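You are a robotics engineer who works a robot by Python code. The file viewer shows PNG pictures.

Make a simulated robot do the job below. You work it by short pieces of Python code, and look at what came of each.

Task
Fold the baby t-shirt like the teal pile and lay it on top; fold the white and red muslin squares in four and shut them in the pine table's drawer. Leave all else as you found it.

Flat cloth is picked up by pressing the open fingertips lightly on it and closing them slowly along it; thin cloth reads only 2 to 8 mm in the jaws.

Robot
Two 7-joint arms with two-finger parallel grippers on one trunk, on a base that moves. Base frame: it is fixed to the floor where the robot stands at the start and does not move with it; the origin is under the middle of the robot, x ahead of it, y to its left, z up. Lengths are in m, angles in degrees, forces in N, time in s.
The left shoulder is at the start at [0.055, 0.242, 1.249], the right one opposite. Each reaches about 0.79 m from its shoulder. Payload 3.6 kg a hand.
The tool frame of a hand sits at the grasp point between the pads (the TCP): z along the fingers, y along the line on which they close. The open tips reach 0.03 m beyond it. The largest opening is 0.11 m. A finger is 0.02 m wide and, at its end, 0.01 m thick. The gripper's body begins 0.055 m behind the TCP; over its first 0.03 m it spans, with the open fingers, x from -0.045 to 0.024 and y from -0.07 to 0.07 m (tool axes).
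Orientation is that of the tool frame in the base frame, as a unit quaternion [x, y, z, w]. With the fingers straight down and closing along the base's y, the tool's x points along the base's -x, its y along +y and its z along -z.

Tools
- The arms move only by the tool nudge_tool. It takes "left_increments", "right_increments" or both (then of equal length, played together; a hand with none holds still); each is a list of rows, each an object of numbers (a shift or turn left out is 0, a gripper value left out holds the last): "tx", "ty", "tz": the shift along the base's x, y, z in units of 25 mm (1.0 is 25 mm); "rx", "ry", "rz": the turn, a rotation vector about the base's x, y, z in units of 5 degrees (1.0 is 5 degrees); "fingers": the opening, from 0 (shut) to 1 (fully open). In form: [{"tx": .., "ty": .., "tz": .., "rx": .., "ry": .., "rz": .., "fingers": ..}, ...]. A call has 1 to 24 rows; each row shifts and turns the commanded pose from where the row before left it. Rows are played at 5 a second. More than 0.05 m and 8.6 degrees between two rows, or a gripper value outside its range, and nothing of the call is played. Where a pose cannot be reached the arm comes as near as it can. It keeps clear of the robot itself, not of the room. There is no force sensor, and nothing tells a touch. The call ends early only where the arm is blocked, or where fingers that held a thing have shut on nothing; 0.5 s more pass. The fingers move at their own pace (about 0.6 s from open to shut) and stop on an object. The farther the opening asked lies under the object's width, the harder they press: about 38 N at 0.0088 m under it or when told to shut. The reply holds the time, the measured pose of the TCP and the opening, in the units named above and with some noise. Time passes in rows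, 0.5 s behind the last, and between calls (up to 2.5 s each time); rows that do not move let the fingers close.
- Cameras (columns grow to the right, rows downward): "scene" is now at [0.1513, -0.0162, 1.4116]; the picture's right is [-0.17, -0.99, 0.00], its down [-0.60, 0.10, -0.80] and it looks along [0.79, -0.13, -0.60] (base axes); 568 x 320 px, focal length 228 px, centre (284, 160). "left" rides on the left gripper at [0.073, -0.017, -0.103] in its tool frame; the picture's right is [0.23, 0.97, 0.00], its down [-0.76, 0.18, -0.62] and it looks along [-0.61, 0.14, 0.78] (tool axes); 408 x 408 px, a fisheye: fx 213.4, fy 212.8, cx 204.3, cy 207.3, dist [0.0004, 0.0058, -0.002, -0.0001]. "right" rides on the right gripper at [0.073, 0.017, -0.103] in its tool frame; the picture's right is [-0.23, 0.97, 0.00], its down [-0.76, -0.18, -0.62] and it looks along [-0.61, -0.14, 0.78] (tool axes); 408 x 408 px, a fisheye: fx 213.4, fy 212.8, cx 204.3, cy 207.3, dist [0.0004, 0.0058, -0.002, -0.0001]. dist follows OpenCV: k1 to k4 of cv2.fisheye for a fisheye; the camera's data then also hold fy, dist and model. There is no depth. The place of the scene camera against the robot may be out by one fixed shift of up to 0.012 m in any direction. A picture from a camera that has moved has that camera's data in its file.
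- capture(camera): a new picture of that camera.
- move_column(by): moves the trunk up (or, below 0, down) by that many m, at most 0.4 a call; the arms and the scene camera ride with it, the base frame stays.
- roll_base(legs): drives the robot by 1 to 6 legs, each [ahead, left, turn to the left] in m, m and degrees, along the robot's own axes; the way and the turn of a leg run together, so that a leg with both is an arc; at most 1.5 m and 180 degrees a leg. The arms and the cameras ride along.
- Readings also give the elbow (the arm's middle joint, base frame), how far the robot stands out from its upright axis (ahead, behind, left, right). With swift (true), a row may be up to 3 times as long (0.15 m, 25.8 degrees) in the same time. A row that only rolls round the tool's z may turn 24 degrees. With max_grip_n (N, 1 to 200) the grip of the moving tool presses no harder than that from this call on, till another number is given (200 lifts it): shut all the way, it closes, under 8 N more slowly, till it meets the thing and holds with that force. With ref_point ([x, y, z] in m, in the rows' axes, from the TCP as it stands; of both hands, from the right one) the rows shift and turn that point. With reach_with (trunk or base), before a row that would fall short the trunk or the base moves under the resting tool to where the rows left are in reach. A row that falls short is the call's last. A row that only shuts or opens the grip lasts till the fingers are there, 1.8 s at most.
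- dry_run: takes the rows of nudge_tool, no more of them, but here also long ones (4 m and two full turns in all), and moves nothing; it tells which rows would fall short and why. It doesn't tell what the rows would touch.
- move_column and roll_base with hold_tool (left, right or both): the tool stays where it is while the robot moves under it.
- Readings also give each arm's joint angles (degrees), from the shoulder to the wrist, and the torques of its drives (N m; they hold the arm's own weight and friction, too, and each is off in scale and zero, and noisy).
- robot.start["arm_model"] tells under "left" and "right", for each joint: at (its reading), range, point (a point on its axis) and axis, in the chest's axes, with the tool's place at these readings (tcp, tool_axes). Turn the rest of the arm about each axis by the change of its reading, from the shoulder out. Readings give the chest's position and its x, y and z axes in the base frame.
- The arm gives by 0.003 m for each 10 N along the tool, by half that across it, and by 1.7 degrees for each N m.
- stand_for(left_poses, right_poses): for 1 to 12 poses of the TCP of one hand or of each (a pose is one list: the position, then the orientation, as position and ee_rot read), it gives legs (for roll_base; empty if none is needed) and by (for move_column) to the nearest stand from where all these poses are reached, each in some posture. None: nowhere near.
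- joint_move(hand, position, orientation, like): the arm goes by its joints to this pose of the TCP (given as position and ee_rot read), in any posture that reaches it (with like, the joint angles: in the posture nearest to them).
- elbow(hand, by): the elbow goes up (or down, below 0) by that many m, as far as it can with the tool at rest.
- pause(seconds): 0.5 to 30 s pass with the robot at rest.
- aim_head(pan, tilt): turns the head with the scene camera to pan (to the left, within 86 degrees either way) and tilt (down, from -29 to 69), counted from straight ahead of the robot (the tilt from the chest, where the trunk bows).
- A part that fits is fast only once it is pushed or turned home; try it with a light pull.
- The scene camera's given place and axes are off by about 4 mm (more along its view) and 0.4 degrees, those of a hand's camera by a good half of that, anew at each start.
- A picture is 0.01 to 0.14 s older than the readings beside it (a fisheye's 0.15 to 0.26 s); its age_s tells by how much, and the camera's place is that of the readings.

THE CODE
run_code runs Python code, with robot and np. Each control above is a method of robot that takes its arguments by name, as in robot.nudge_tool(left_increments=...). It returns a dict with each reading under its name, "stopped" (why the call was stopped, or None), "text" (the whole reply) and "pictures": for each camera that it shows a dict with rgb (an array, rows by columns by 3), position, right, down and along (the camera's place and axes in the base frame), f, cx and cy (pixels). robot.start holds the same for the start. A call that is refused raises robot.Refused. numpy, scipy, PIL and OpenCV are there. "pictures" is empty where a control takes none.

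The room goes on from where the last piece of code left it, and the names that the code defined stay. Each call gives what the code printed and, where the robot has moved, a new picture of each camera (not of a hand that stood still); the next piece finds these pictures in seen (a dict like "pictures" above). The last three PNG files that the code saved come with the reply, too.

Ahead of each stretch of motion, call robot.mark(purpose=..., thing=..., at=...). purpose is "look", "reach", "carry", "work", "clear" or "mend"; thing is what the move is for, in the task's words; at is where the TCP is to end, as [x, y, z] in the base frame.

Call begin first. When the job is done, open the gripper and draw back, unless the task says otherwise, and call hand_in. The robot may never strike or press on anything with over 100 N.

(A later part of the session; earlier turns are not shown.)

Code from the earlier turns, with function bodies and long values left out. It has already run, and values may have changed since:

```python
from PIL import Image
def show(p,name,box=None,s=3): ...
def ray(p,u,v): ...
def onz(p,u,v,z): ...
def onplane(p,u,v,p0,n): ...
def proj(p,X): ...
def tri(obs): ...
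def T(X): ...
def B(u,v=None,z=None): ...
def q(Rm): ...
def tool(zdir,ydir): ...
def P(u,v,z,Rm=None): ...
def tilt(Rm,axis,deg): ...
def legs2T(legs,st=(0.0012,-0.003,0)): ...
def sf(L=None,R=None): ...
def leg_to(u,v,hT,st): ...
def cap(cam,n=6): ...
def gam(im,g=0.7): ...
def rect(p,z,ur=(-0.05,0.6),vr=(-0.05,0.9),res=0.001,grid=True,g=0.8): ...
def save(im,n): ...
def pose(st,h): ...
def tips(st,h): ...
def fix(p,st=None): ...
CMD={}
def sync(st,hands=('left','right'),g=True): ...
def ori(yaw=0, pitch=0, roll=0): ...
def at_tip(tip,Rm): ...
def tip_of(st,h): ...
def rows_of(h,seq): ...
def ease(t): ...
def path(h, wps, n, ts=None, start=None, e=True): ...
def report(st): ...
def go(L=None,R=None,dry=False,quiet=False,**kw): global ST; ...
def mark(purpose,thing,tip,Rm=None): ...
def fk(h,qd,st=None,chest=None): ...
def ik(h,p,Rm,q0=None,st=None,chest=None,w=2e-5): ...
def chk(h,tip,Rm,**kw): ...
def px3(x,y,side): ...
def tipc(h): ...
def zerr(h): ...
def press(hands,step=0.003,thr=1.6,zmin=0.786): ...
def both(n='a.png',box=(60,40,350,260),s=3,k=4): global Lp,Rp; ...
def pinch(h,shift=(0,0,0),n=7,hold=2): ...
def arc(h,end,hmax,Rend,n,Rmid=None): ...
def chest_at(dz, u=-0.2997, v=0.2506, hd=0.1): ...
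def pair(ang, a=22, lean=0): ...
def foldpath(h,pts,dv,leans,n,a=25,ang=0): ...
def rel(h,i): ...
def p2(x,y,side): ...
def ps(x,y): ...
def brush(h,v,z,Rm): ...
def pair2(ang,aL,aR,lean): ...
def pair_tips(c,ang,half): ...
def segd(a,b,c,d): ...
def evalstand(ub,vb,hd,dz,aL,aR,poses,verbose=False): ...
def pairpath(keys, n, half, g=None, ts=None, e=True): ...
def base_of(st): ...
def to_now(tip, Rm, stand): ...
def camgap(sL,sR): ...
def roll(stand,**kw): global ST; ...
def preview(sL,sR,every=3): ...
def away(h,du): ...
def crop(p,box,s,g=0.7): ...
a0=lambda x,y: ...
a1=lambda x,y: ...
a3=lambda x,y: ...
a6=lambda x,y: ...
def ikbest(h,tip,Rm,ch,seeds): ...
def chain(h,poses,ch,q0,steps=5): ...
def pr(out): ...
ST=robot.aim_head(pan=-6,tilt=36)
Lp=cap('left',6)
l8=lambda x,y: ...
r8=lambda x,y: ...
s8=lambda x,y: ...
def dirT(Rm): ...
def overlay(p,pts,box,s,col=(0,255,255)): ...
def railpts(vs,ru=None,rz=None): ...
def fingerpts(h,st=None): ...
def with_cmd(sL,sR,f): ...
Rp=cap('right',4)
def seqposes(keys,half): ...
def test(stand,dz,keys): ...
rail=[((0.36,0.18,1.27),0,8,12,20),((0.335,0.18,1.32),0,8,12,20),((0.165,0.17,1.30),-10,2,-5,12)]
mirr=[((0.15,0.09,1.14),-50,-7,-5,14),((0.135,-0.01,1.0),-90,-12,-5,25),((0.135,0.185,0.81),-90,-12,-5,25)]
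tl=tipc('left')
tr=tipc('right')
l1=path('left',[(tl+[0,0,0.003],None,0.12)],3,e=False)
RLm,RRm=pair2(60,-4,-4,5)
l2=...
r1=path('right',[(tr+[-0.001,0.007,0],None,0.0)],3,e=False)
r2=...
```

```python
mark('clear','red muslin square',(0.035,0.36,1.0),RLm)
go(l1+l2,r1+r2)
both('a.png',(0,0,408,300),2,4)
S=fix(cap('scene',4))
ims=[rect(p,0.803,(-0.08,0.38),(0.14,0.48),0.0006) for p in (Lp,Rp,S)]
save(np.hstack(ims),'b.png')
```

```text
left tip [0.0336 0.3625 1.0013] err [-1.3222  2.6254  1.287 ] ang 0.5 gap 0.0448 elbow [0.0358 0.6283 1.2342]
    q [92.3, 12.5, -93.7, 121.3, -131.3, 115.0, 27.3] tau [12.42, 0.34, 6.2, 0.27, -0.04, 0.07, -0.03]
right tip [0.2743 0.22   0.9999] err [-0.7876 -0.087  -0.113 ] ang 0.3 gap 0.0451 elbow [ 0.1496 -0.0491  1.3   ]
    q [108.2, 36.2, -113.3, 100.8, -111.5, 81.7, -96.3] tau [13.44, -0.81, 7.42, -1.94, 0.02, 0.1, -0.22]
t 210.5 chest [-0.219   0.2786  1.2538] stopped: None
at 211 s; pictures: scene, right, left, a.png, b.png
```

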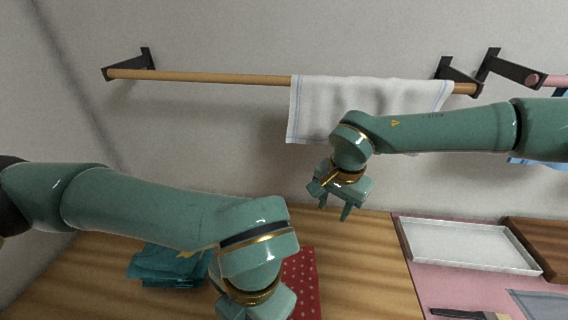

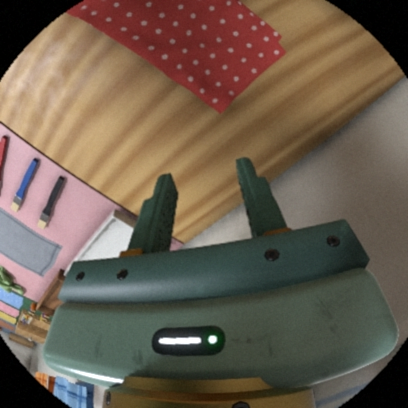

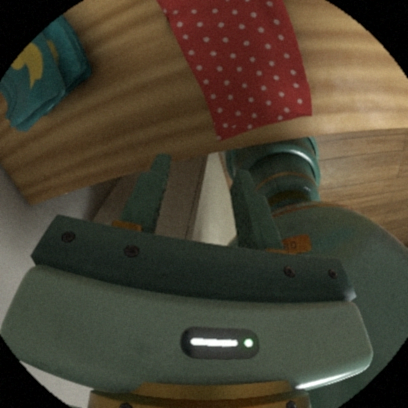

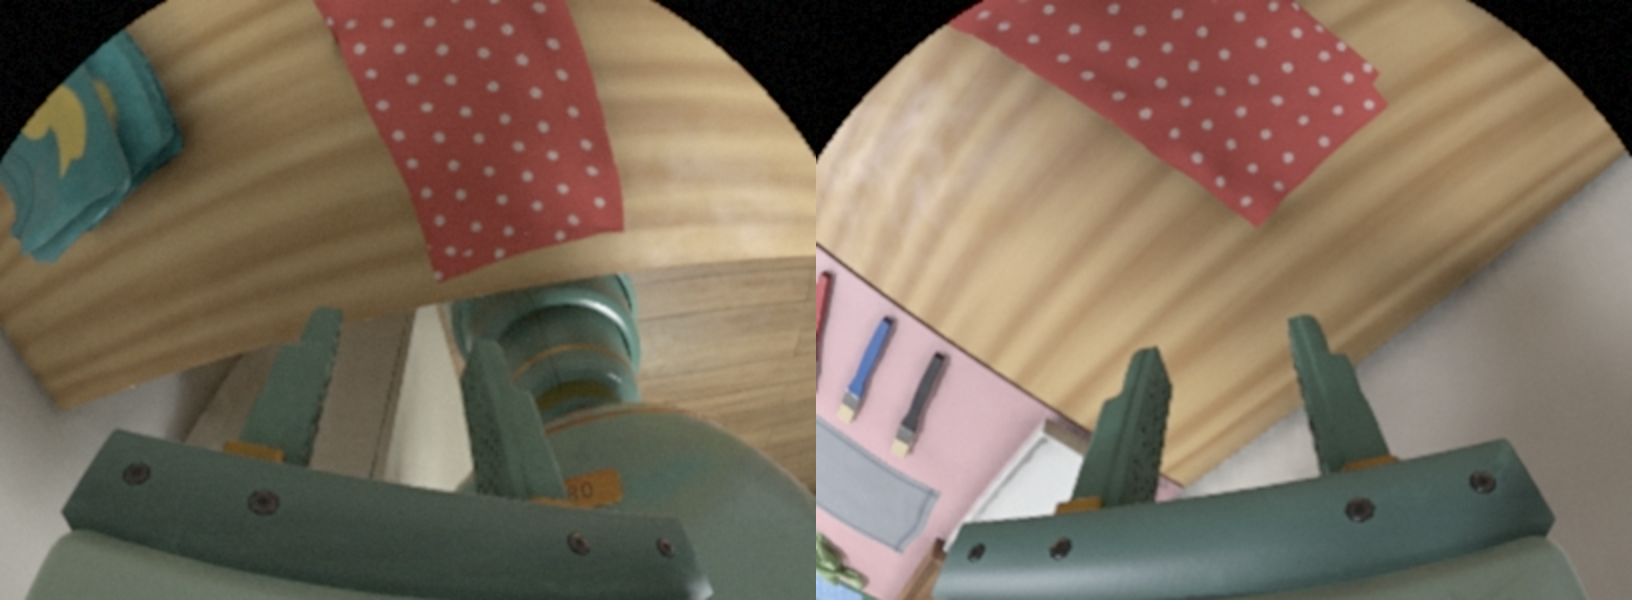

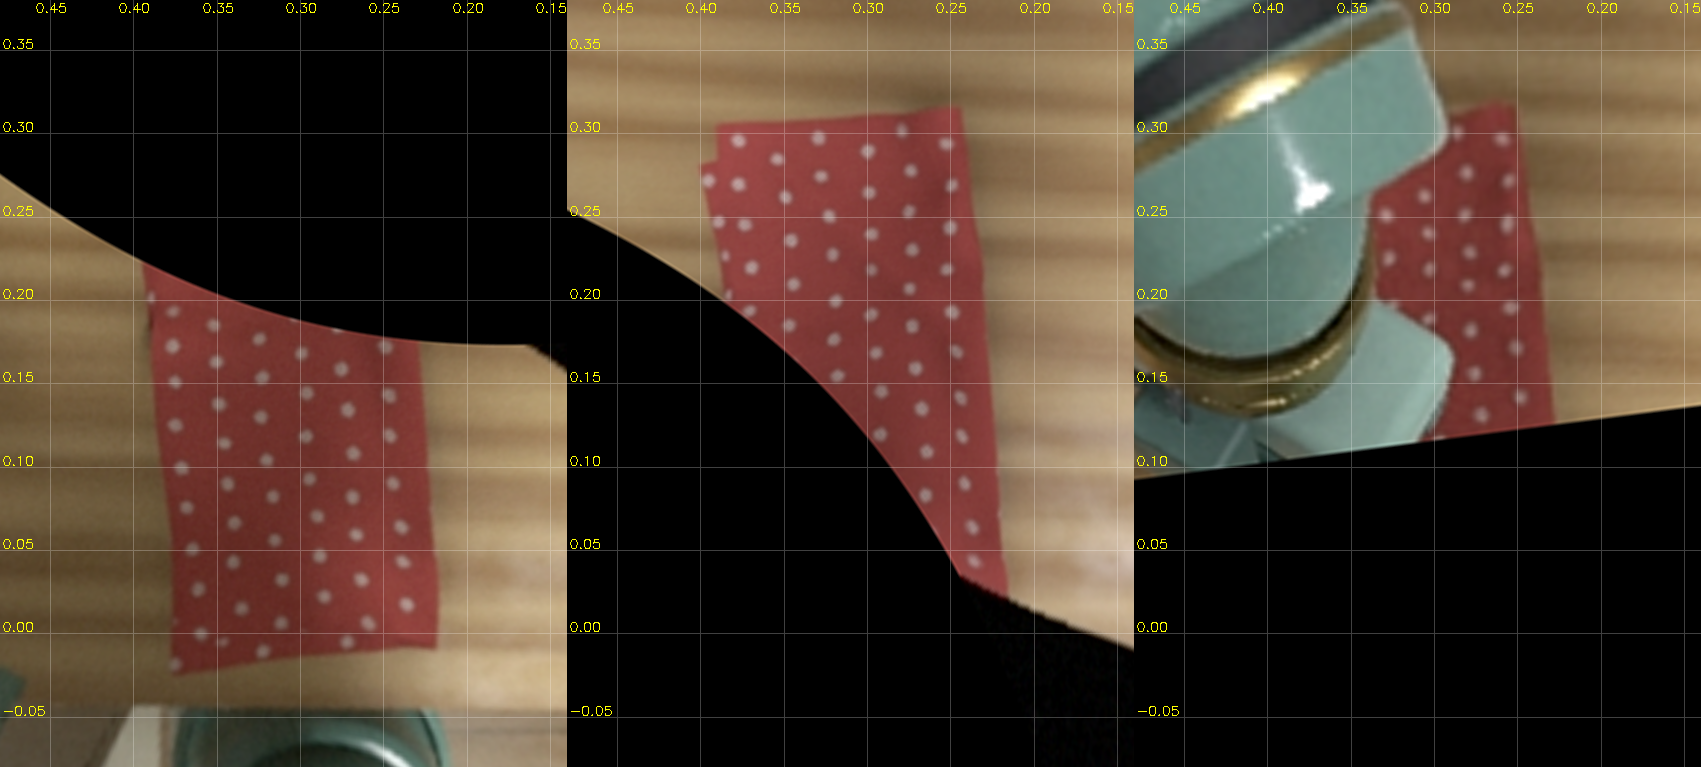

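```python
mark('reach','white muslin square',(0.36,0.315,1.277))
roll((-0.29,0.243,-6))
report(ST)
S=fix(cap('scene',6)); save(np.array(Image.fromarray(gam(S['rgb'])).resize((1420,800),Image.BICUBIC)),'s.png')
```

```text
[ -0.044  -0.027 -19.4  ] -> [-0.294  0.239 -6.2  ] None [0.55, 0.32, 0.34, 0.48]
left tip [0.007  0.2323 1.001 ] err [0. 0. 0.] ang 0.0 gap 0.0448 elbow [0.0983 0.4802 1.234 ]
    q [92.3, 12.4, -93.7, 121.3, -131.3, 115.0, 27.4] tau [12.24, 0.53, 6.28, 0.44, 0.06, -0.06, -0.01]
right tip [0.1864 0.0171 0.9997] err [0. 0. 0.] ang 0.0 gap 0.0451 elbow [-0.0216 -0.1943  1.3   ]
    q [108.1, 35.9, -113.3, 100.5, -111.4, 81.8, -96.6] tau [14.96, -0.16, 6.82, -1.7, 0.04, 0.14, -0.17]
t 212.1 chest [-0.2591  0.2383  1.2538] stopped: None
at 212 s; pictures: scene, right, left, s.png
```

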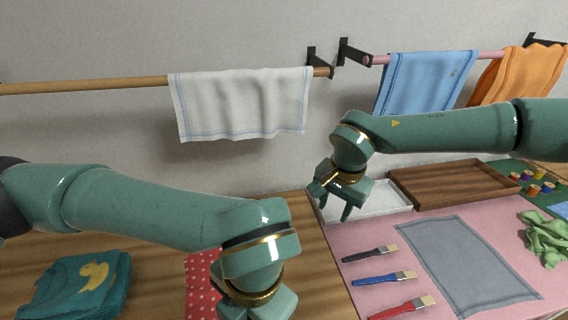

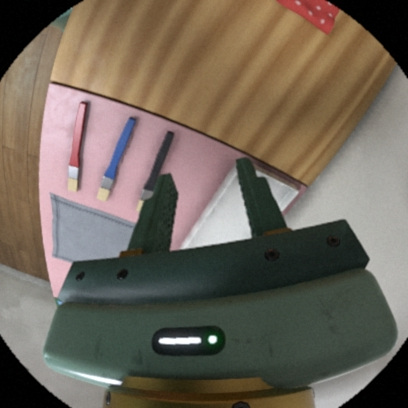

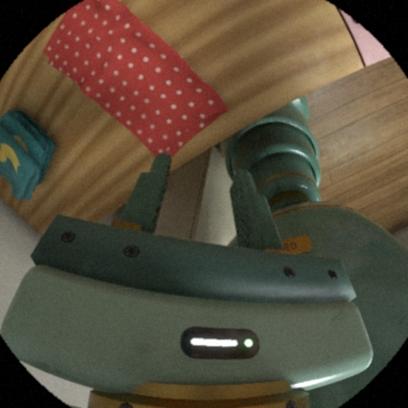

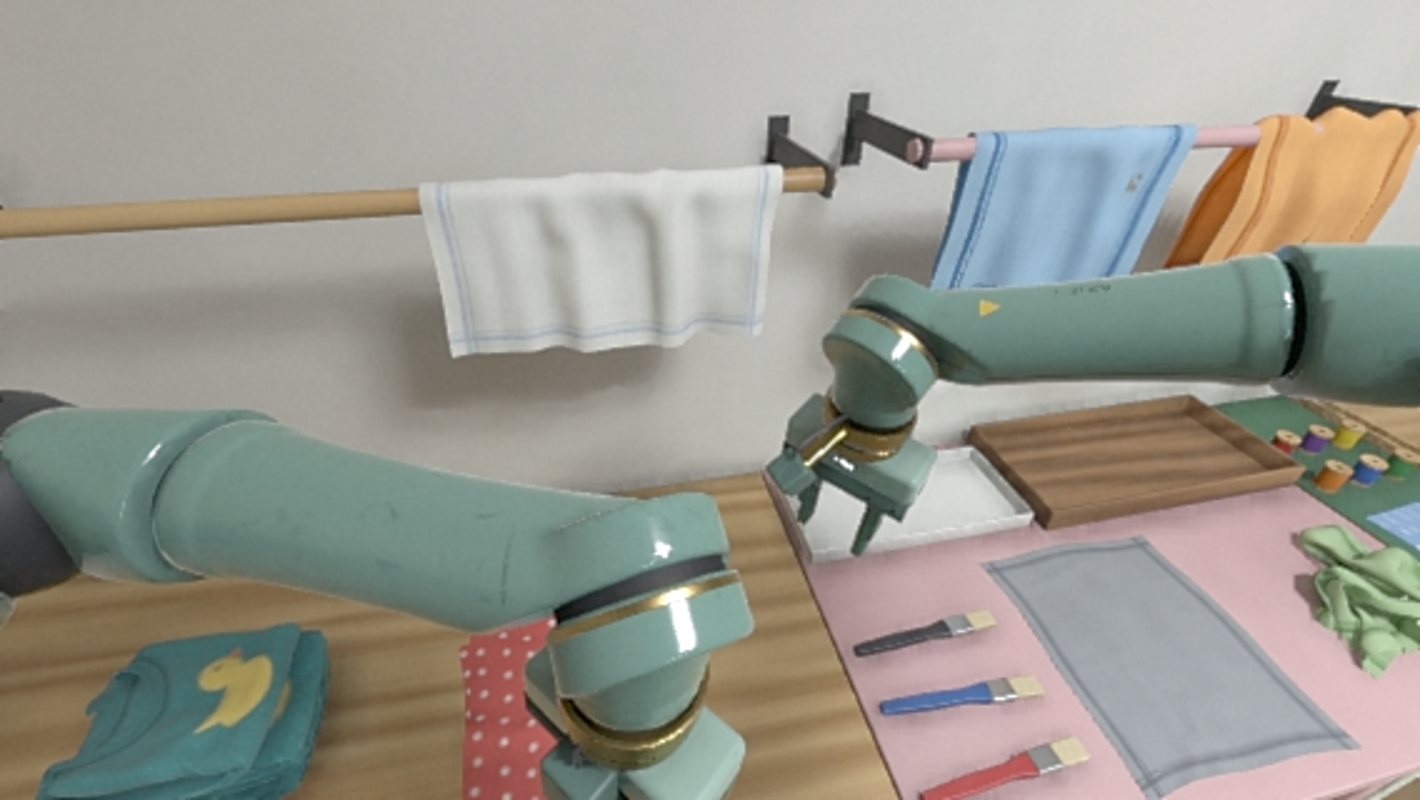

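```python
Lp=cap('left',4); Rp=cap('right',4)
a=overlay(S,railpts([0.0,0.03,0.05,0.31,0.33,0.36],0.361,1.277),(150,50,350,150),8); save(a,'s.png')
ims=[rect(p,0.801,(-0.08,0.42),(-0.15,0.42),0.001) for p in (Lp,Rp,S)]
save(np.hstack(ims),'b.png')
```

```text
at 212 s; pictures: s.png, b.png
```

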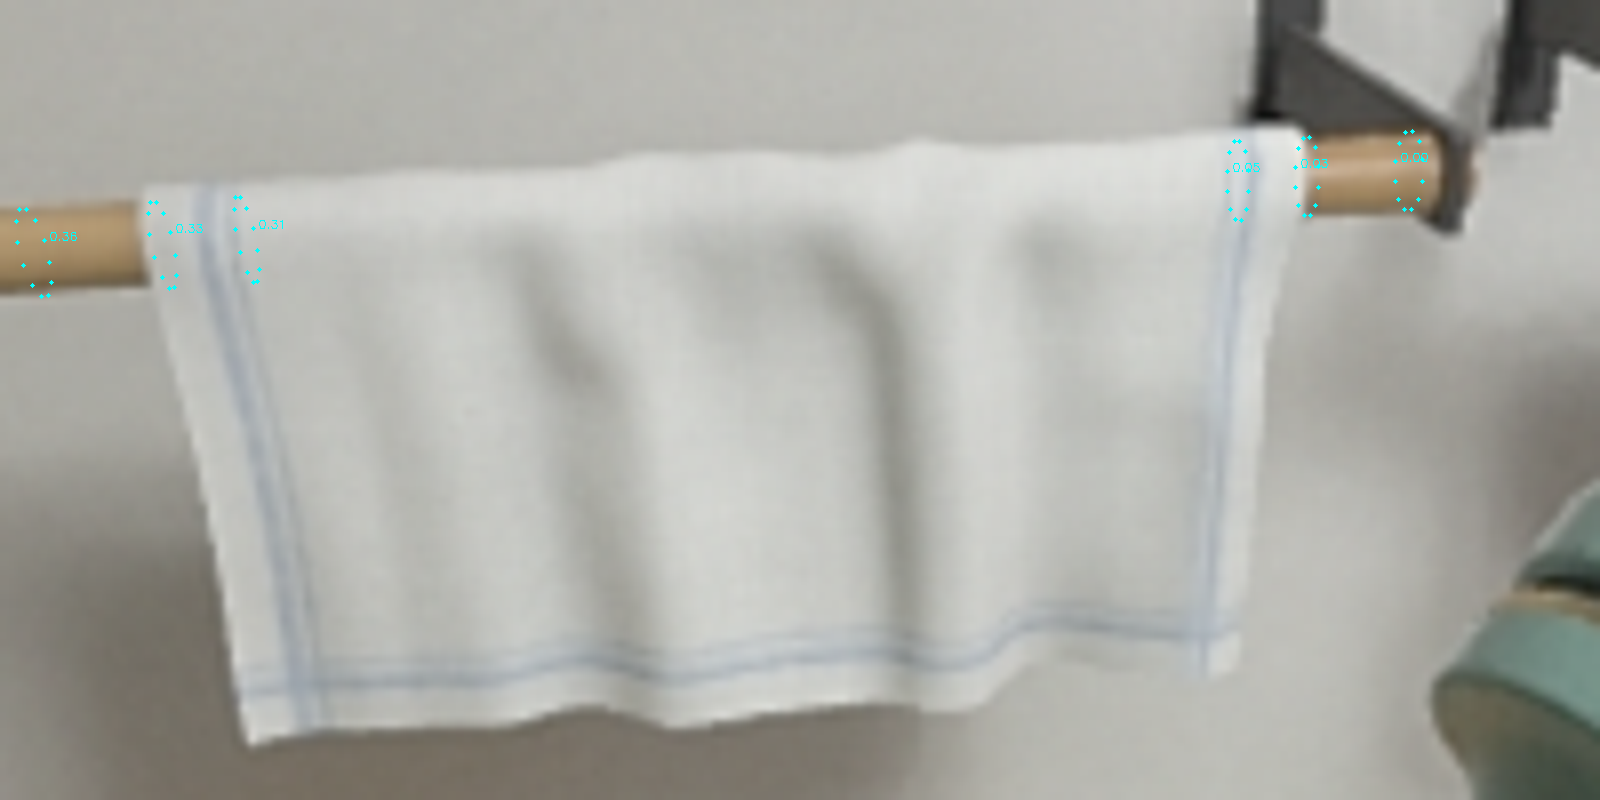

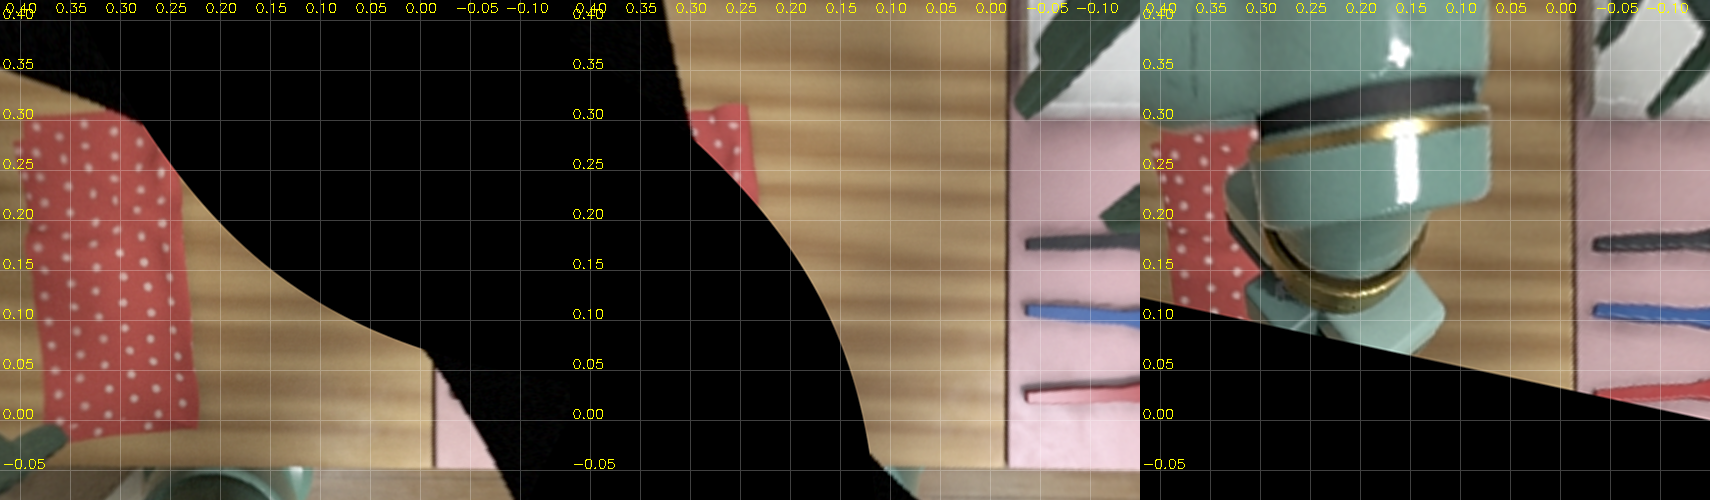

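```python
RLg,RRg=pair2(0,2,3,20)[0],pair2(0,2,3,24)[1]
gL=np.array([0.360,0.311,1.277]); gR=np.array([0.360,0.047,1.277])
preL=gL-0.036*dirT(RLg); preR=gR-0.036*dirT(RRg)
n=17
ts=[0.45,0.78,1]
sL=path('left',[((0.12,0.29,1.2),pair2(20,0,0,10)[0],None),((0.26,0.311,1.315),pair2(4,2,2,18)[0],None),(preL,RLg,0.42)],n,ts=ts)
sR=path('right',[((0.205,0.03,1.2),pair2(20,0,0,12)[1],None),((0.275,0.045,1.315),pair2(4,2,2,21)[1],None),(preR,RRg,0.42)],n,ts=ts)
go(sL,sR,dry=True); preview(sL,sR,3); print(camgap(sL,sR))
s2L=path('left',[(gL+0.005*dirT(RLg),RLg,None)],3,start=sL[-1]); s2R=path('right',[(gR+0.005*dirT(RRg),RRg,None)],3,start=sR[-1])
go(sL+s2L,sR+s2R,dry=True)
```

```text
dry: every row is in reach | max step [(48, np.float64(4.3)), (38, np.float64(4.2))]
2 L e0 elb [0.1  0.51 1.28] wr [0.02 0.23 1.28] q [ 100   17  -90  123 -126  118   18] R e0 elb [-0.03 -0.2   1.33] wr [0.16 0.01 1.27] q [ 114   37 -111  101 -108   87  -95]
5 L e0 elb [0.08 0.55 1.34] wr [0.05 0.26 1.36] q [ 113   24  -86  118 -118  121   -5] R e0 elb [-0.04 -0.19  1.36] wr [0.16 0.01 1.36] q [ 122   37 -106   98 -103   94  -93]
8 L e0 elb [0.05 0.57 1.4 ] wr [0.11 0.29 1.45] q [ 126   27  -90  102 -115  123  -36] R e0 elb [-0.05 -0.17  1.4 ] wr [0.16 0.02 1.45] q [ 130   32 -103   87 -101  102  -91]
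11 L e0 elb [0.04 0.54 1.43] wr [0.19 0.31 1.52] q [ 132   22  -95   75 -116  120  -67] R e0 elb [-0.04 -0.12  1.43] wr [0.19 0.03 1.52] q [ 133   22 -103   67 -101  105  -91]
14 L e0 elb [0.05 0.5  1.42] wr [0.25 0.32 1.52] q [ 128   15  -98   56 -116  116  -82] R e0 elb [-0.01 -0.08  1.42] wr [0.24 0.03 1.52] q [ 129   14 -104   50 -102  103  -95]
16 L e0 elb [0.06 0.48 1.41] wr [0.27 0.32 1.52] q [ 127   11  -98   46 -116  114  -88] R e0 elb [ 0.   -0.06  1.41] wr [0.26 0.03 1.51] q [ 127    9 -104   40 -102  102  -98]
[0.12 0.12 0.12 0.12 0.12 0.13 0.13 0.13 0.13 0.13 0.13 0.13 0.13 0.13 0.13 0.13 0.13]
dry: every row is in reach | max step [(48, np.float64(4.3)), (38, np.float64(4.2))]
at 212 s; pictures: scene
```

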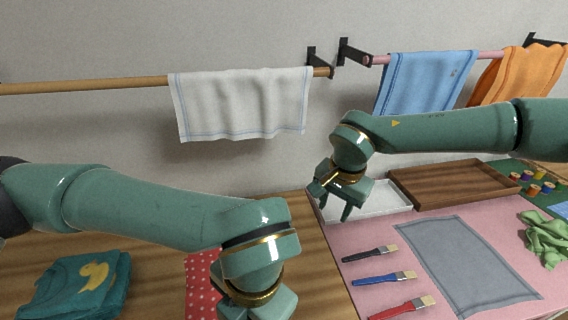

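```python
RLg,RRg=pair2(0,2,3,17)[0],pair2(0,2,3,21)[1]
preL=gL-0.036*dirT(RLg); preR=gR-0.036*dirT(RRg)
n=18
sL=path('left',[((0.12,0.29,1.2),pair2(20,0,0,10)[0],None),((0.26,0.311,1.315),pair2(4,2,2,16)[0],None),(preL,RLg,0.42)],n,ts=ts)
sR=path('right',[((0.205,0.03,1.2),pair2(20,0,0,12)[1],None),((0.275,0.045,1.315),pair2(4,2,2,19)[1],None),(preR,RRg,0.42)],n,ts=ts)
t=robot.dry_run(left_increments=rows_of('left',sL),right_increments=rows_of('right',sR))['text']; print(t)
if 'every row' in t:
    mark('reach','white muslin square',gL,RLg)
    go(sL,sR)
    Lp=cap('left',4); Rp=cap('right',4); S=fix(cap('scene',6))
    box=(130,80,290,260)
    a=overlay(Lp,railpts([0.28,0.31,0.33,0.35,0.37],0.360,1.277)+[(gL,(255,255,0),'g'),(tipc('left'),(0,255,0),'tip')],box,5)
    b=overlay(Rp,railpts([-0.01,0.01,0.03,0.05,0.08],0.360,1.277)+[(gR,(255,255,0),'g'),(tipc('right'),(0,255,0),'tip')],box,5)
    save(np.hstack([a,b]),'a.png')
    save(overlay(S,railpts([0.0,0.03,0.33,0.36],0.360,1.277)+fingerpts('left')+fingerpts('right'),(150,40,350,150),8),'s.png')
```

```text
every row is in reach
left tip [0.3493 0.311  1.3112] err [-0.2272 -1.1432 -0.2777] ang 0.3 gap 0.0448 elbow [0.0546 0.4577 1.4111]
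    q [127.1, 7.4, -102.7, 37.0, -111.5, 116.4, -94.2] tau [18.23, 1.84, 3.77, -1.88, -0.22, -0.33, 0.06]
right tip [0.3467 0.044  1.3099] err [-0.4506 -1.1273 -0.6319] ang 0.1 gap 0.0451 elbow [ 0.0069 -0.0262  1.4039]
    q [125.8, 3.5, -106.9, 27.5, -101.1, 108.5, -107.7] tau [17.58, 1.68, 3.63, -2.44, 0.0, -0.22, -0.13]
t 216.1 chest [-0.2599  0.2373  1.2541] stopped: None
at 216 s; pictures: scene, right, left, a.png, s.png
```

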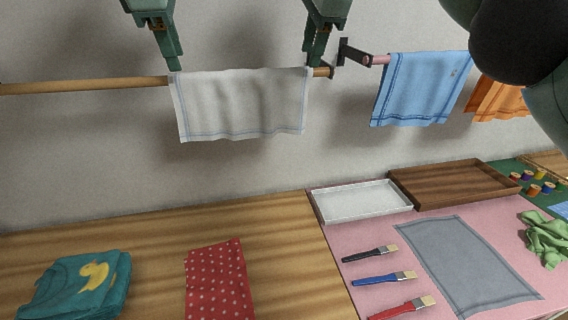

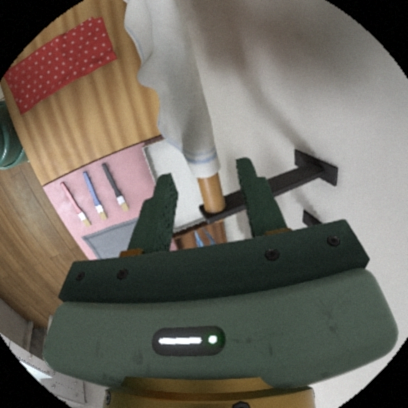

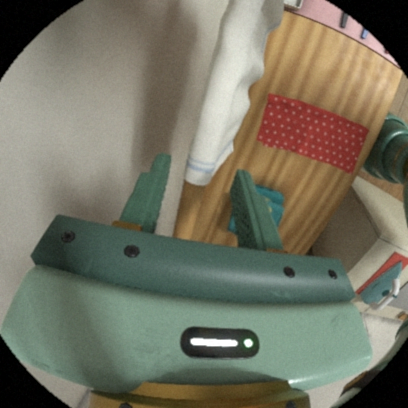

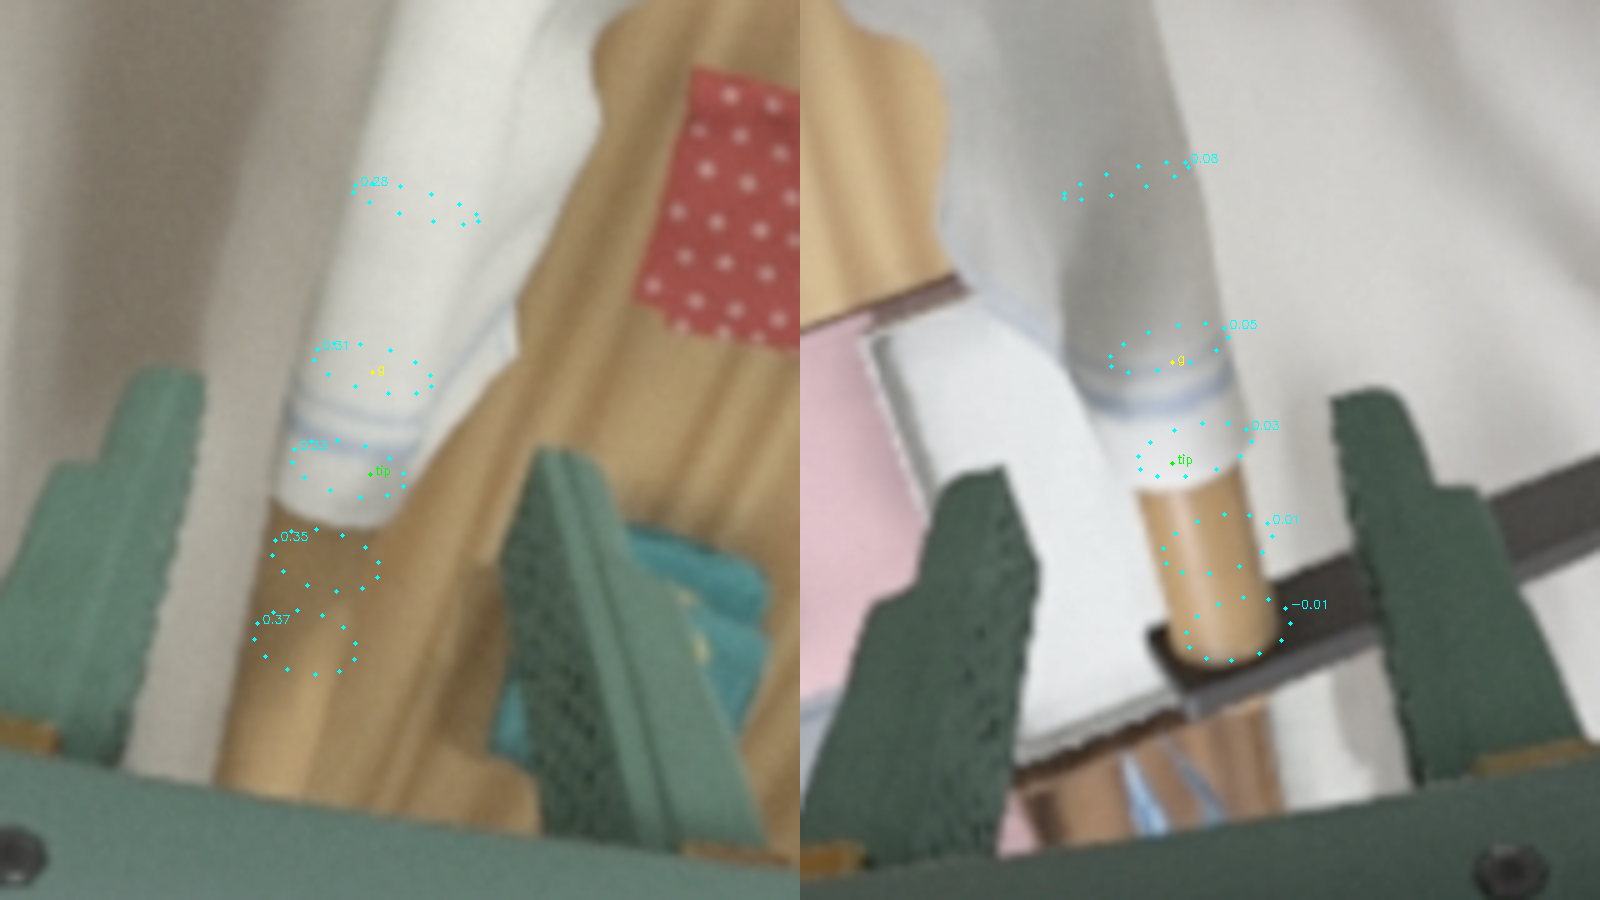

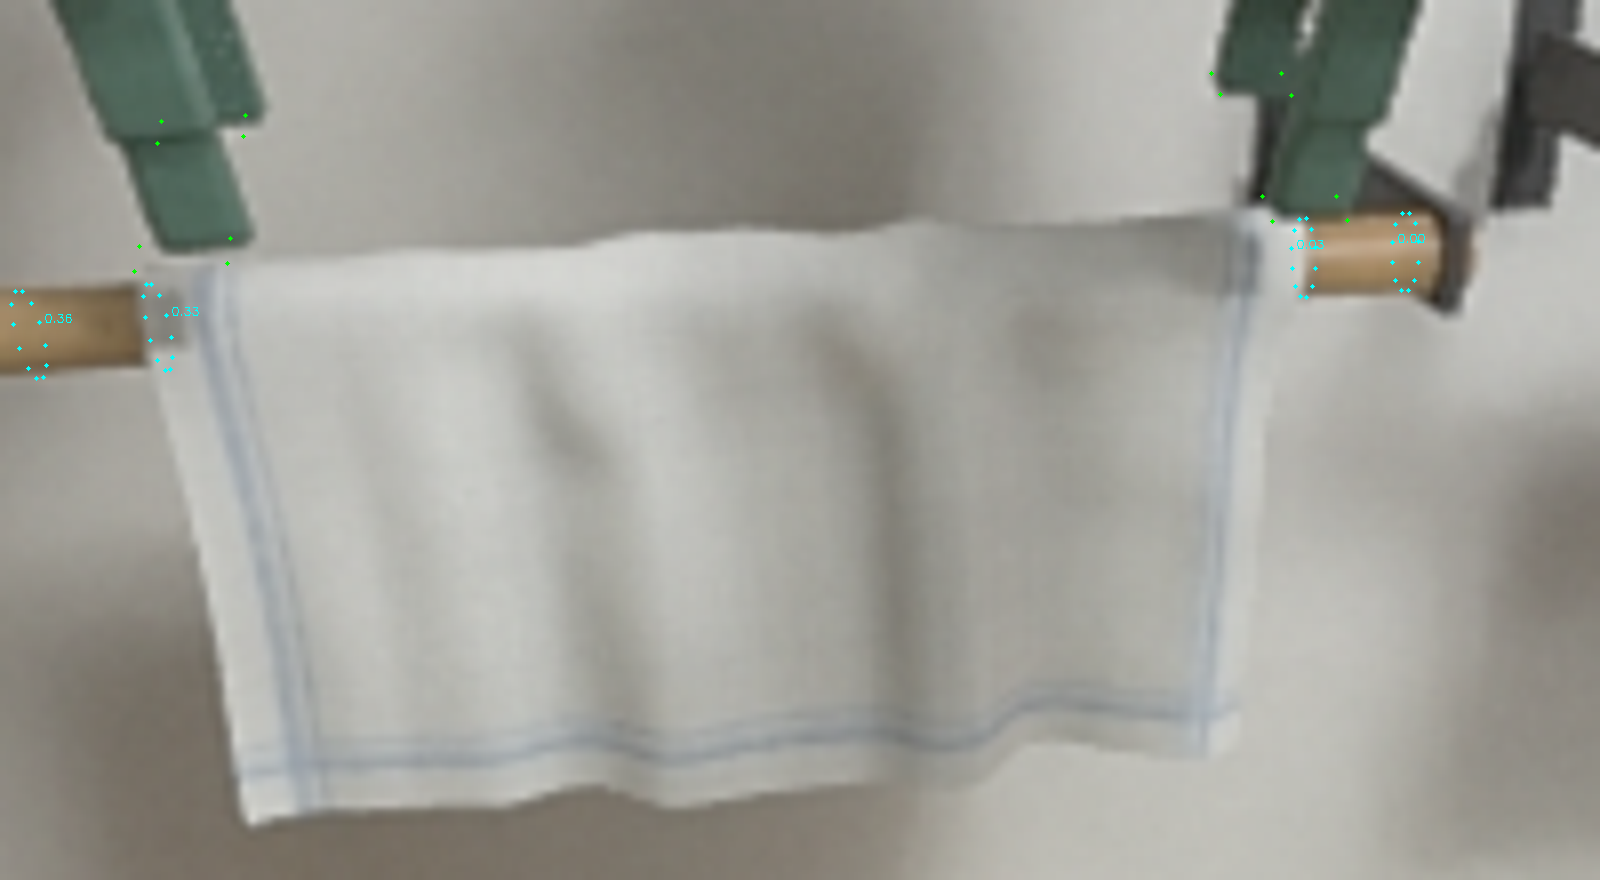

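```python
gL=np.array([0.358,0.317,1.277]); gR=np.array([0.356,0.048,1.277])
sL=path('left',[(gL+0.005*dirT(RLg),RLg,None)],4); sR=path('right',[(gR+0.005*dirT(RRg),RRg,None)],4)
go(sL,sR,quiet=True)
e0={h:(T(ST[h+'_position'])-CMD[h][0])*1000 for h in CMD}; print(e0)
go([(CMD['left'][0],RLg,0.0)],[(CMD['right'][0],RRg,0.0)],max_grip_n=6)
both('a.png',(120,100,300,260),5,4)
```

```text
{'left': array([-1.1325, -1.4707, -0.2931]), 'right': array([-0.9188, -0.6338, -0.0075])}
left tip [0.359  0.3156 1.2722] err [-0.4997 -1.047  -0.0931] ang 0.3 gap 0.0237 elbow [0.065  0.4781 1.3939]
    q [123.4, 11.3, -101.3, 44.3, -111.8, 110.8, -87.8] tau [16.61, 1.63, 3.69, -1.57, -0.03, -0.15, -0.01]
right tip [0.3577 0.0475 1.2724] err [-0.1756 -0.7999  0.0925] ang 0.1 gap 0.0227 elbow [ 0.0128 -0.0403  1.3879]
    q [122.6, 5.9, -105.5, 33.9, -101.3, 102.3, -101.4] tau [16.49, 1.15, 3.75, -2.52, 0.26, 0.4, -0.18]
t 219.6 chest [-0.2598  0.2373  1.2541] stopped: None
at 220 s; pictures: scene, right, left, a.png
```

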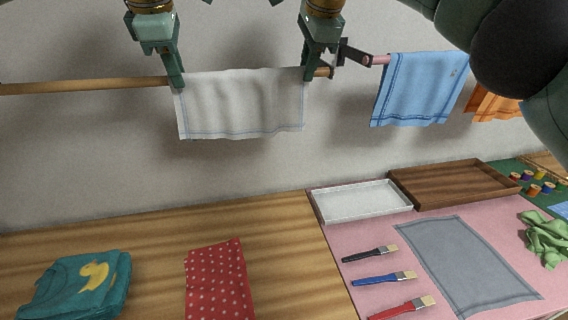

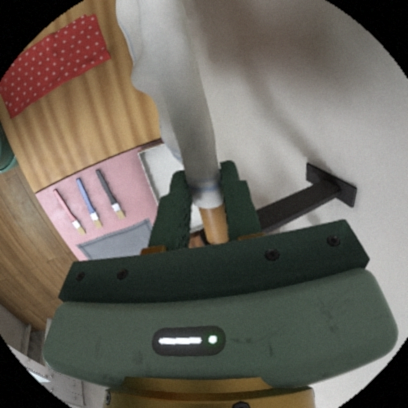

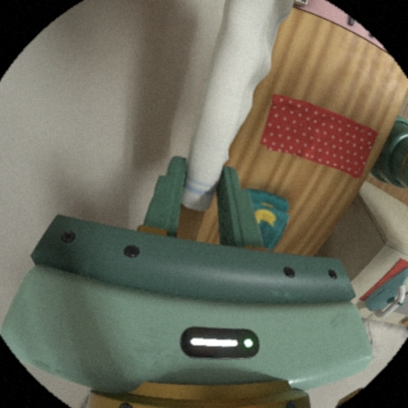

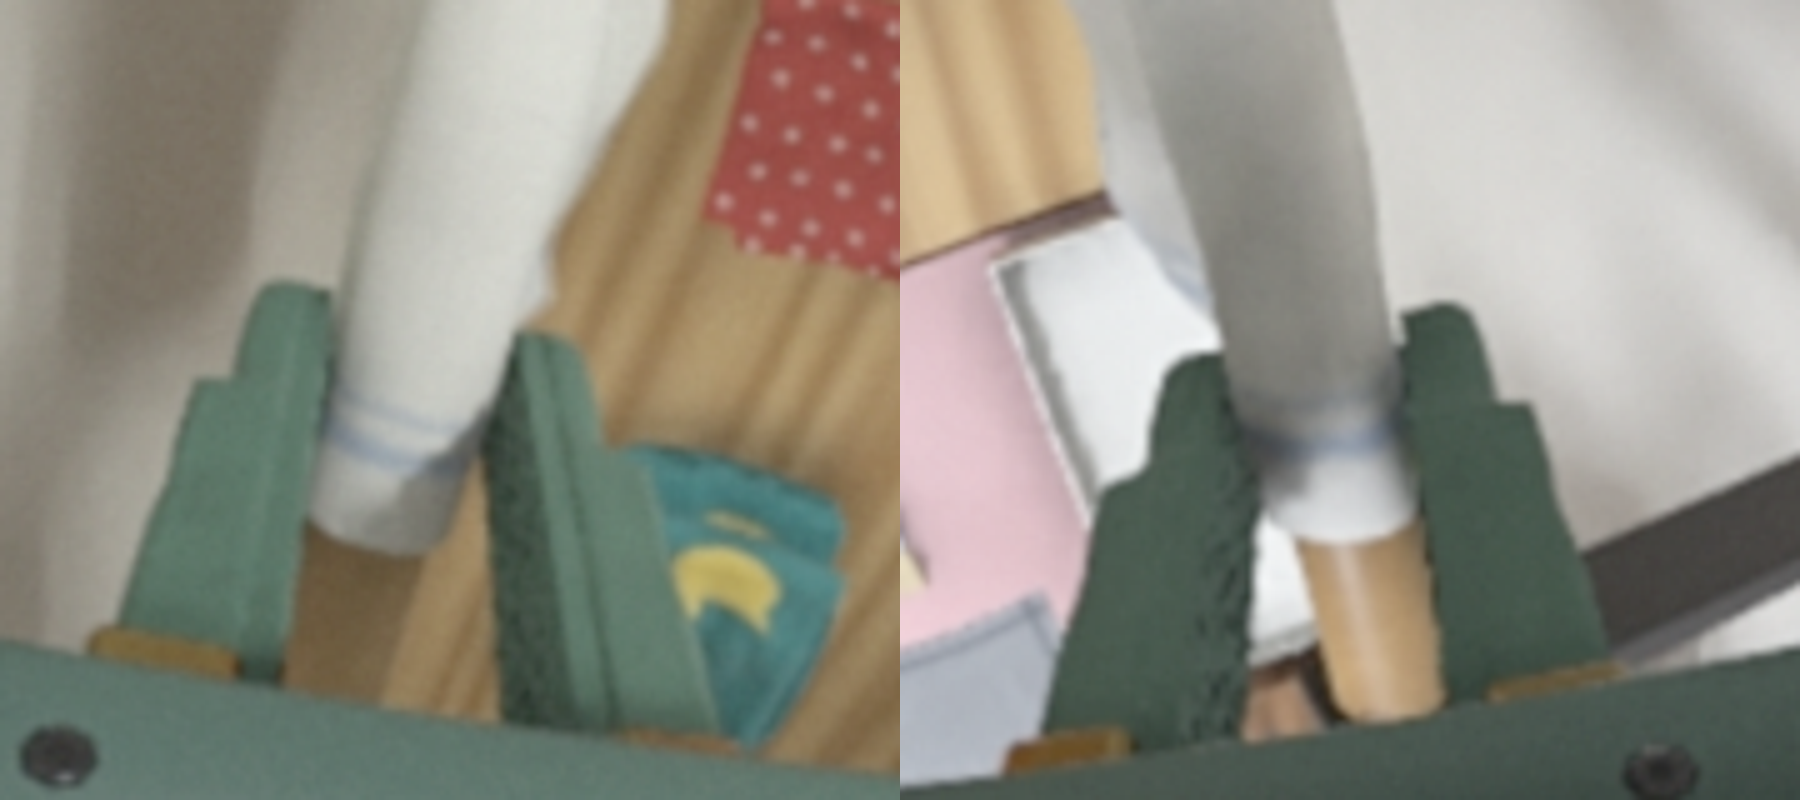

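```python
gL=gL+[0.0006,0,0]; gR=gR+[0.0007,0,0]
mark('work','white muslin square',gL-0.024*dirT(RLg),RLg)
n=17
sL=path('left',[(gL+0.001*dirT(RLg),None,0.0),(gL-0.016*dirT(RLg),None,0.0),(gL-0.024*dirT(RLg),None,0.0)],n,ts=[0.1,0.82,1],e=False)
sR=path('right',[(gR+0.001*dirT(RRg),None,0.0),(gR-0.016*dirT(RRg),None,0.0),(gR-0.024*dirT(RRg),None,0.0)],n,ts=[0.1,0.82,1],e=False)
go(sL,sR,max_grip_n=6)
both('a.png',(120,100,300,260),5,4)
S=fix(cap('scene',4)); save(np.array(Image.fromarray(gam(S['rgb'])).crop((140,20,360,160)).resize((1540,980),Image.BICUBIC)),'s.png')
```

```text
left tip [0.3511 0.316  1.2998] err [-0.5258 -1.7063 -0.109 ] ang 0.2 gap 0.0022 elbow [0.0579 0.4698 1.407 ]
    q [126.3, 9.6, -102.5, 40.6, -111.2, 114.6, -91.8] tau [17.42, 1.23, 3.5, -2.39, -0.16, -0.23, 0.02]
right tip [0.3474 0.0456 1.2992] err [-0.6398 -1.0786 -0.1443] ang 0.2 gap 0.0026 elbow [ 0.0063 -0.0343  1.401 ]
    q [125.3, 5.1, -106.4, 31.5, -101.0, 106.4, -104.6] tau [17.48, 1.86, 3.47, -2.23, 0.01, -0.16, -0.12]
t 224.3 chest [-0.2601  0.2371  1.2541] stopped: None
at 226 s; pictures: scene, right, left, a.png, s.png
```

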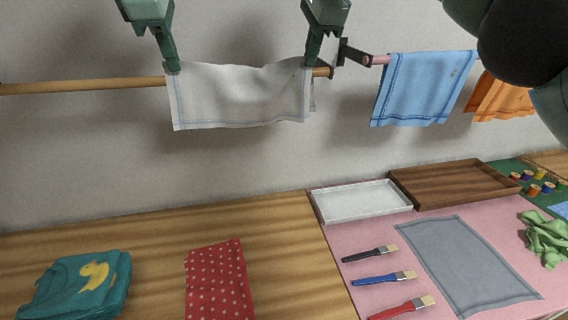

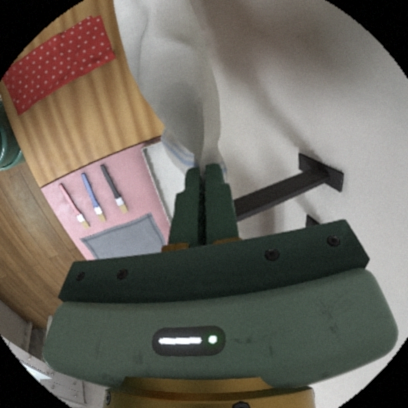

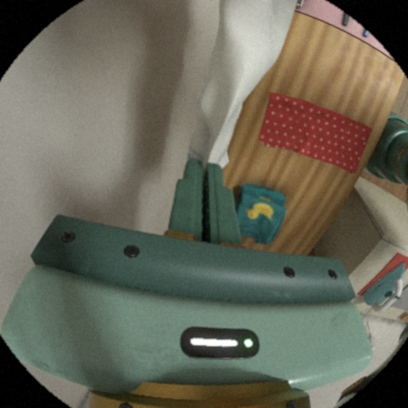

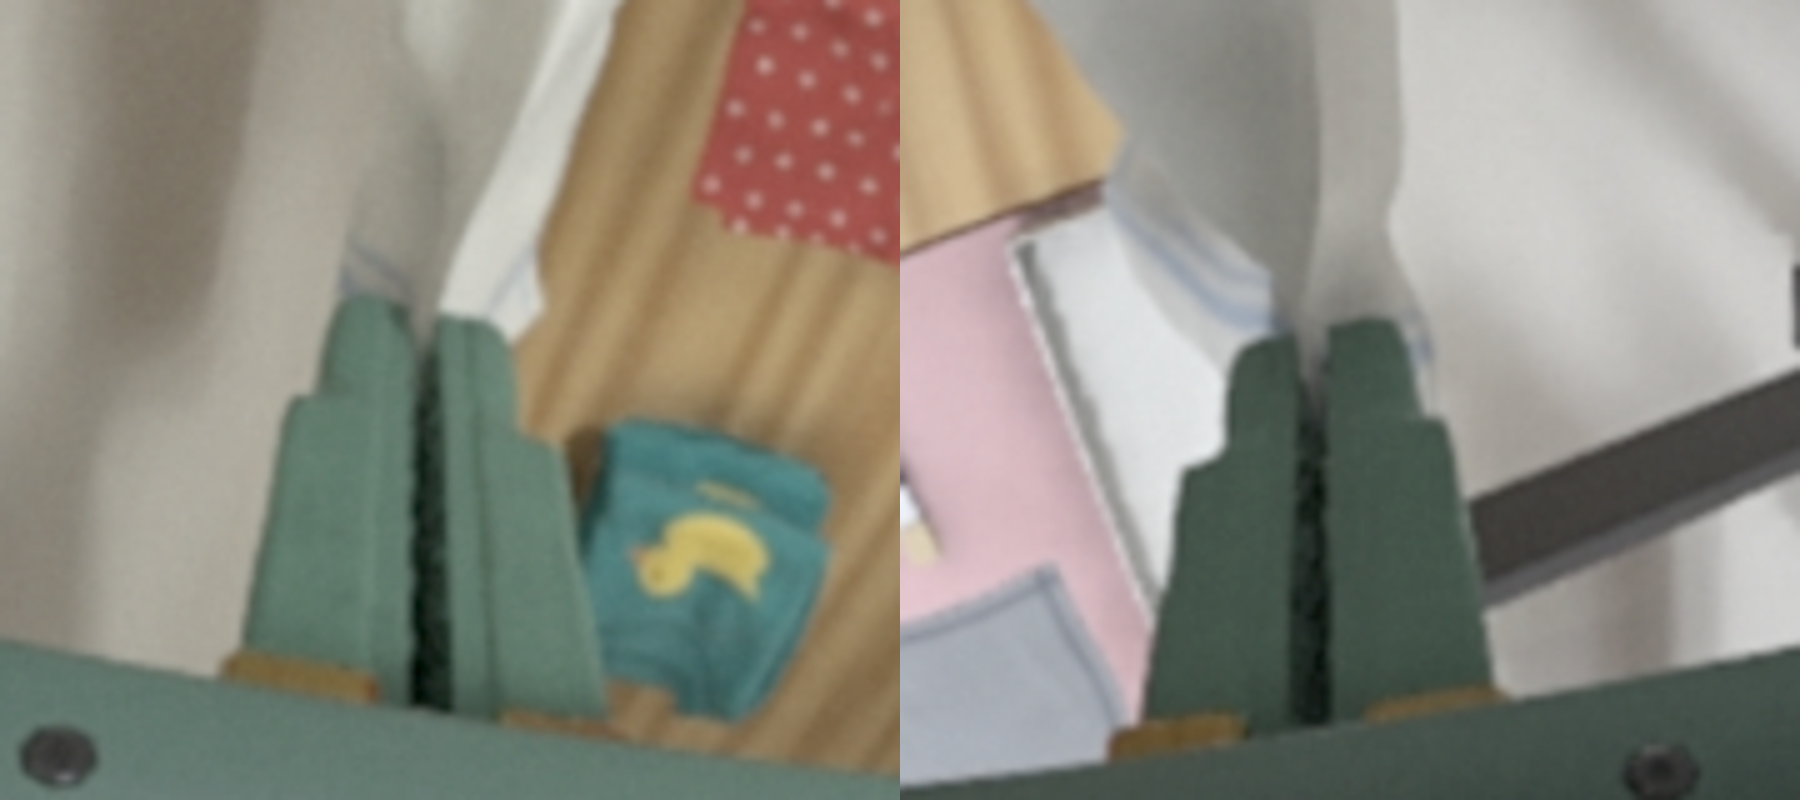

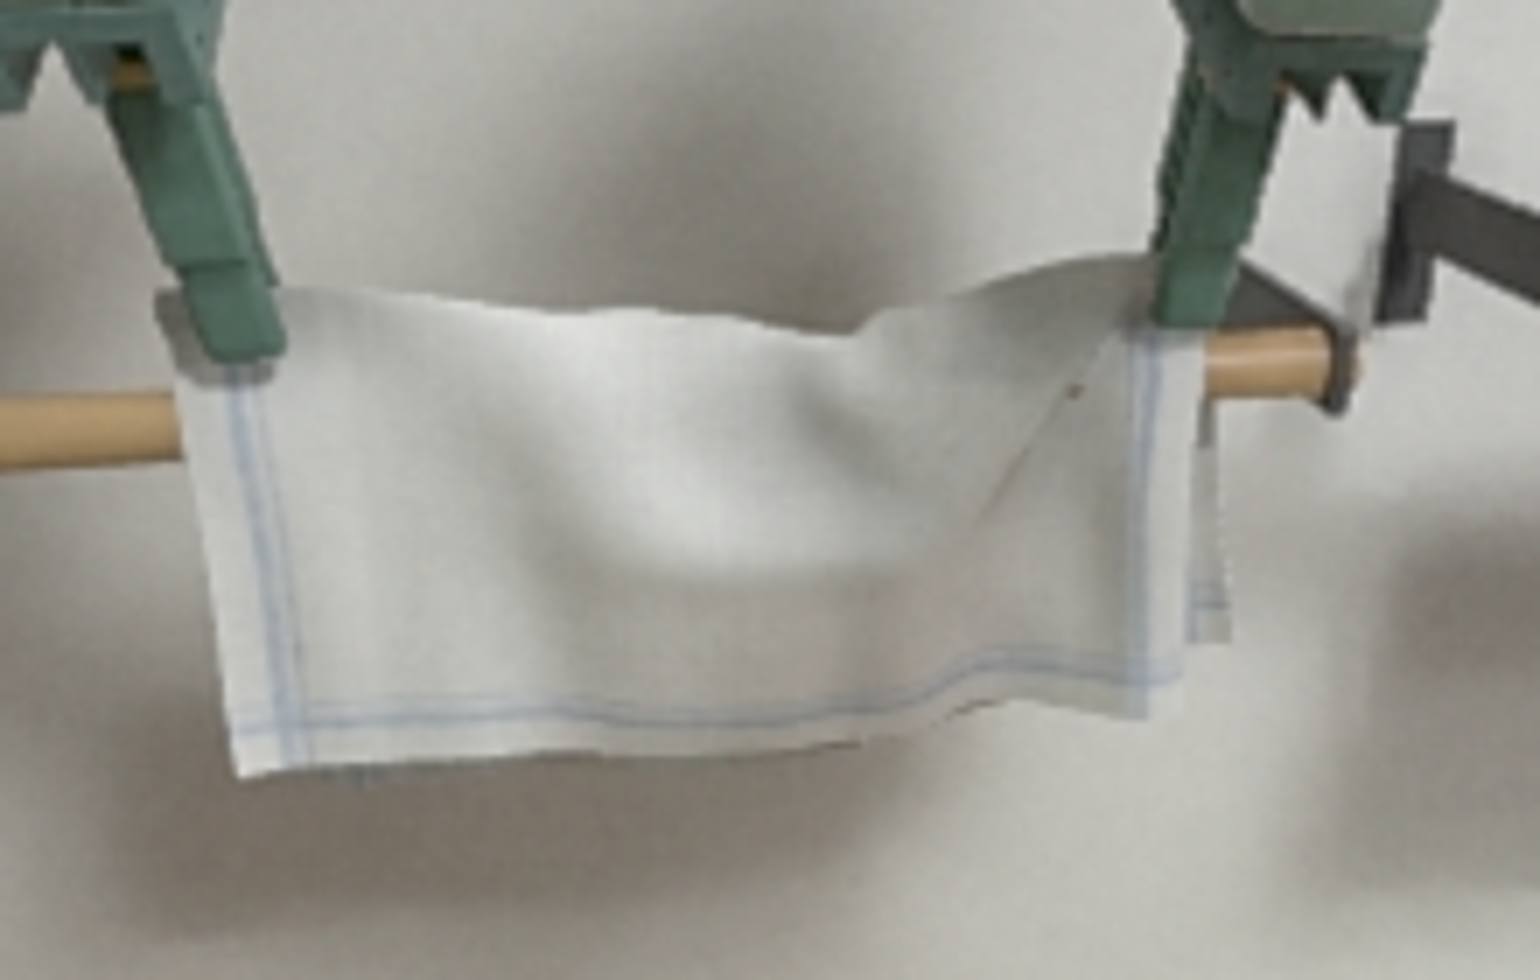

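```python
c0=(tipc('left')+tipc('right'))/2; half=np.linalg.norm(tipc('left')-tipc('right'))/2; print(c0,half)
keys=[(c0,0,2,3,19),((0.315,0.182,1.35),0,2,2,20),((0.23,0.175,1.36),-3,0,0,17),((0.16,0.16,1.295),-12,-2,-3,13)]
sL,sR=pairpath(keys,15,0.139); print(camgap(sL,sR))
t=robot.dry_run(left_increments=rows_of('left',sL),right_increments=rows_of('right',sR))['text']; print(t)
if 'every row' in t:
    mark('carry','white muslin square',(0.14,0.19,0.81))
    go(sL,sR,max_grip_n=15)
    both('a.png',(0,0,408,300),2,4)
    S=fix(cap('scene',4)); save(np.array(Image.fromarray(gam(S['rgb'])).crop((100,0,460,240)).resize((1440,960),Image.BICUBIC)),'s.png')
```

```text
[0.3498 0.1823 1.2997] 0.13555826131866003
[0.14 0.14 0.14 0.14 0.14 0.14 0.14 0.13 0.13 0.13 0.13 0.12 0.12 0.12 0.12]
every row is in reach
left tip [0.1885 0.294  1.2954] err [-0.4659 -1.8054  0.3867] ang 0.3 gap 0.0022 elbow [0.0304 0.5551 1.431 ]
    q [132.9, 25.0, -93.8, 88.3, -109.5, 120.6, -73.0] tau [13.45, 1.09, 5.63, -3.49, -0.22, -0.17, 0.03]
right tip [0.1304 0.023  1.295 ] err [-0.5969 -0.9771  0.009 ] ang 0.3 gap 0.0022 elbow [-0.0947 -0.1742  1.452 ]
    q [143.4, 33.7, -105.2, 97.9, -102.4, 117.7, -63.4] tau [10.97, -1.74, 5.5, -4.41, -0.05, 0.1, -0.19]
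t 229.3 chest [-0.2602  0.2371  1.2541] stopped: None
at 232 s; pictures: scene, right, left, a.png, s.png
```

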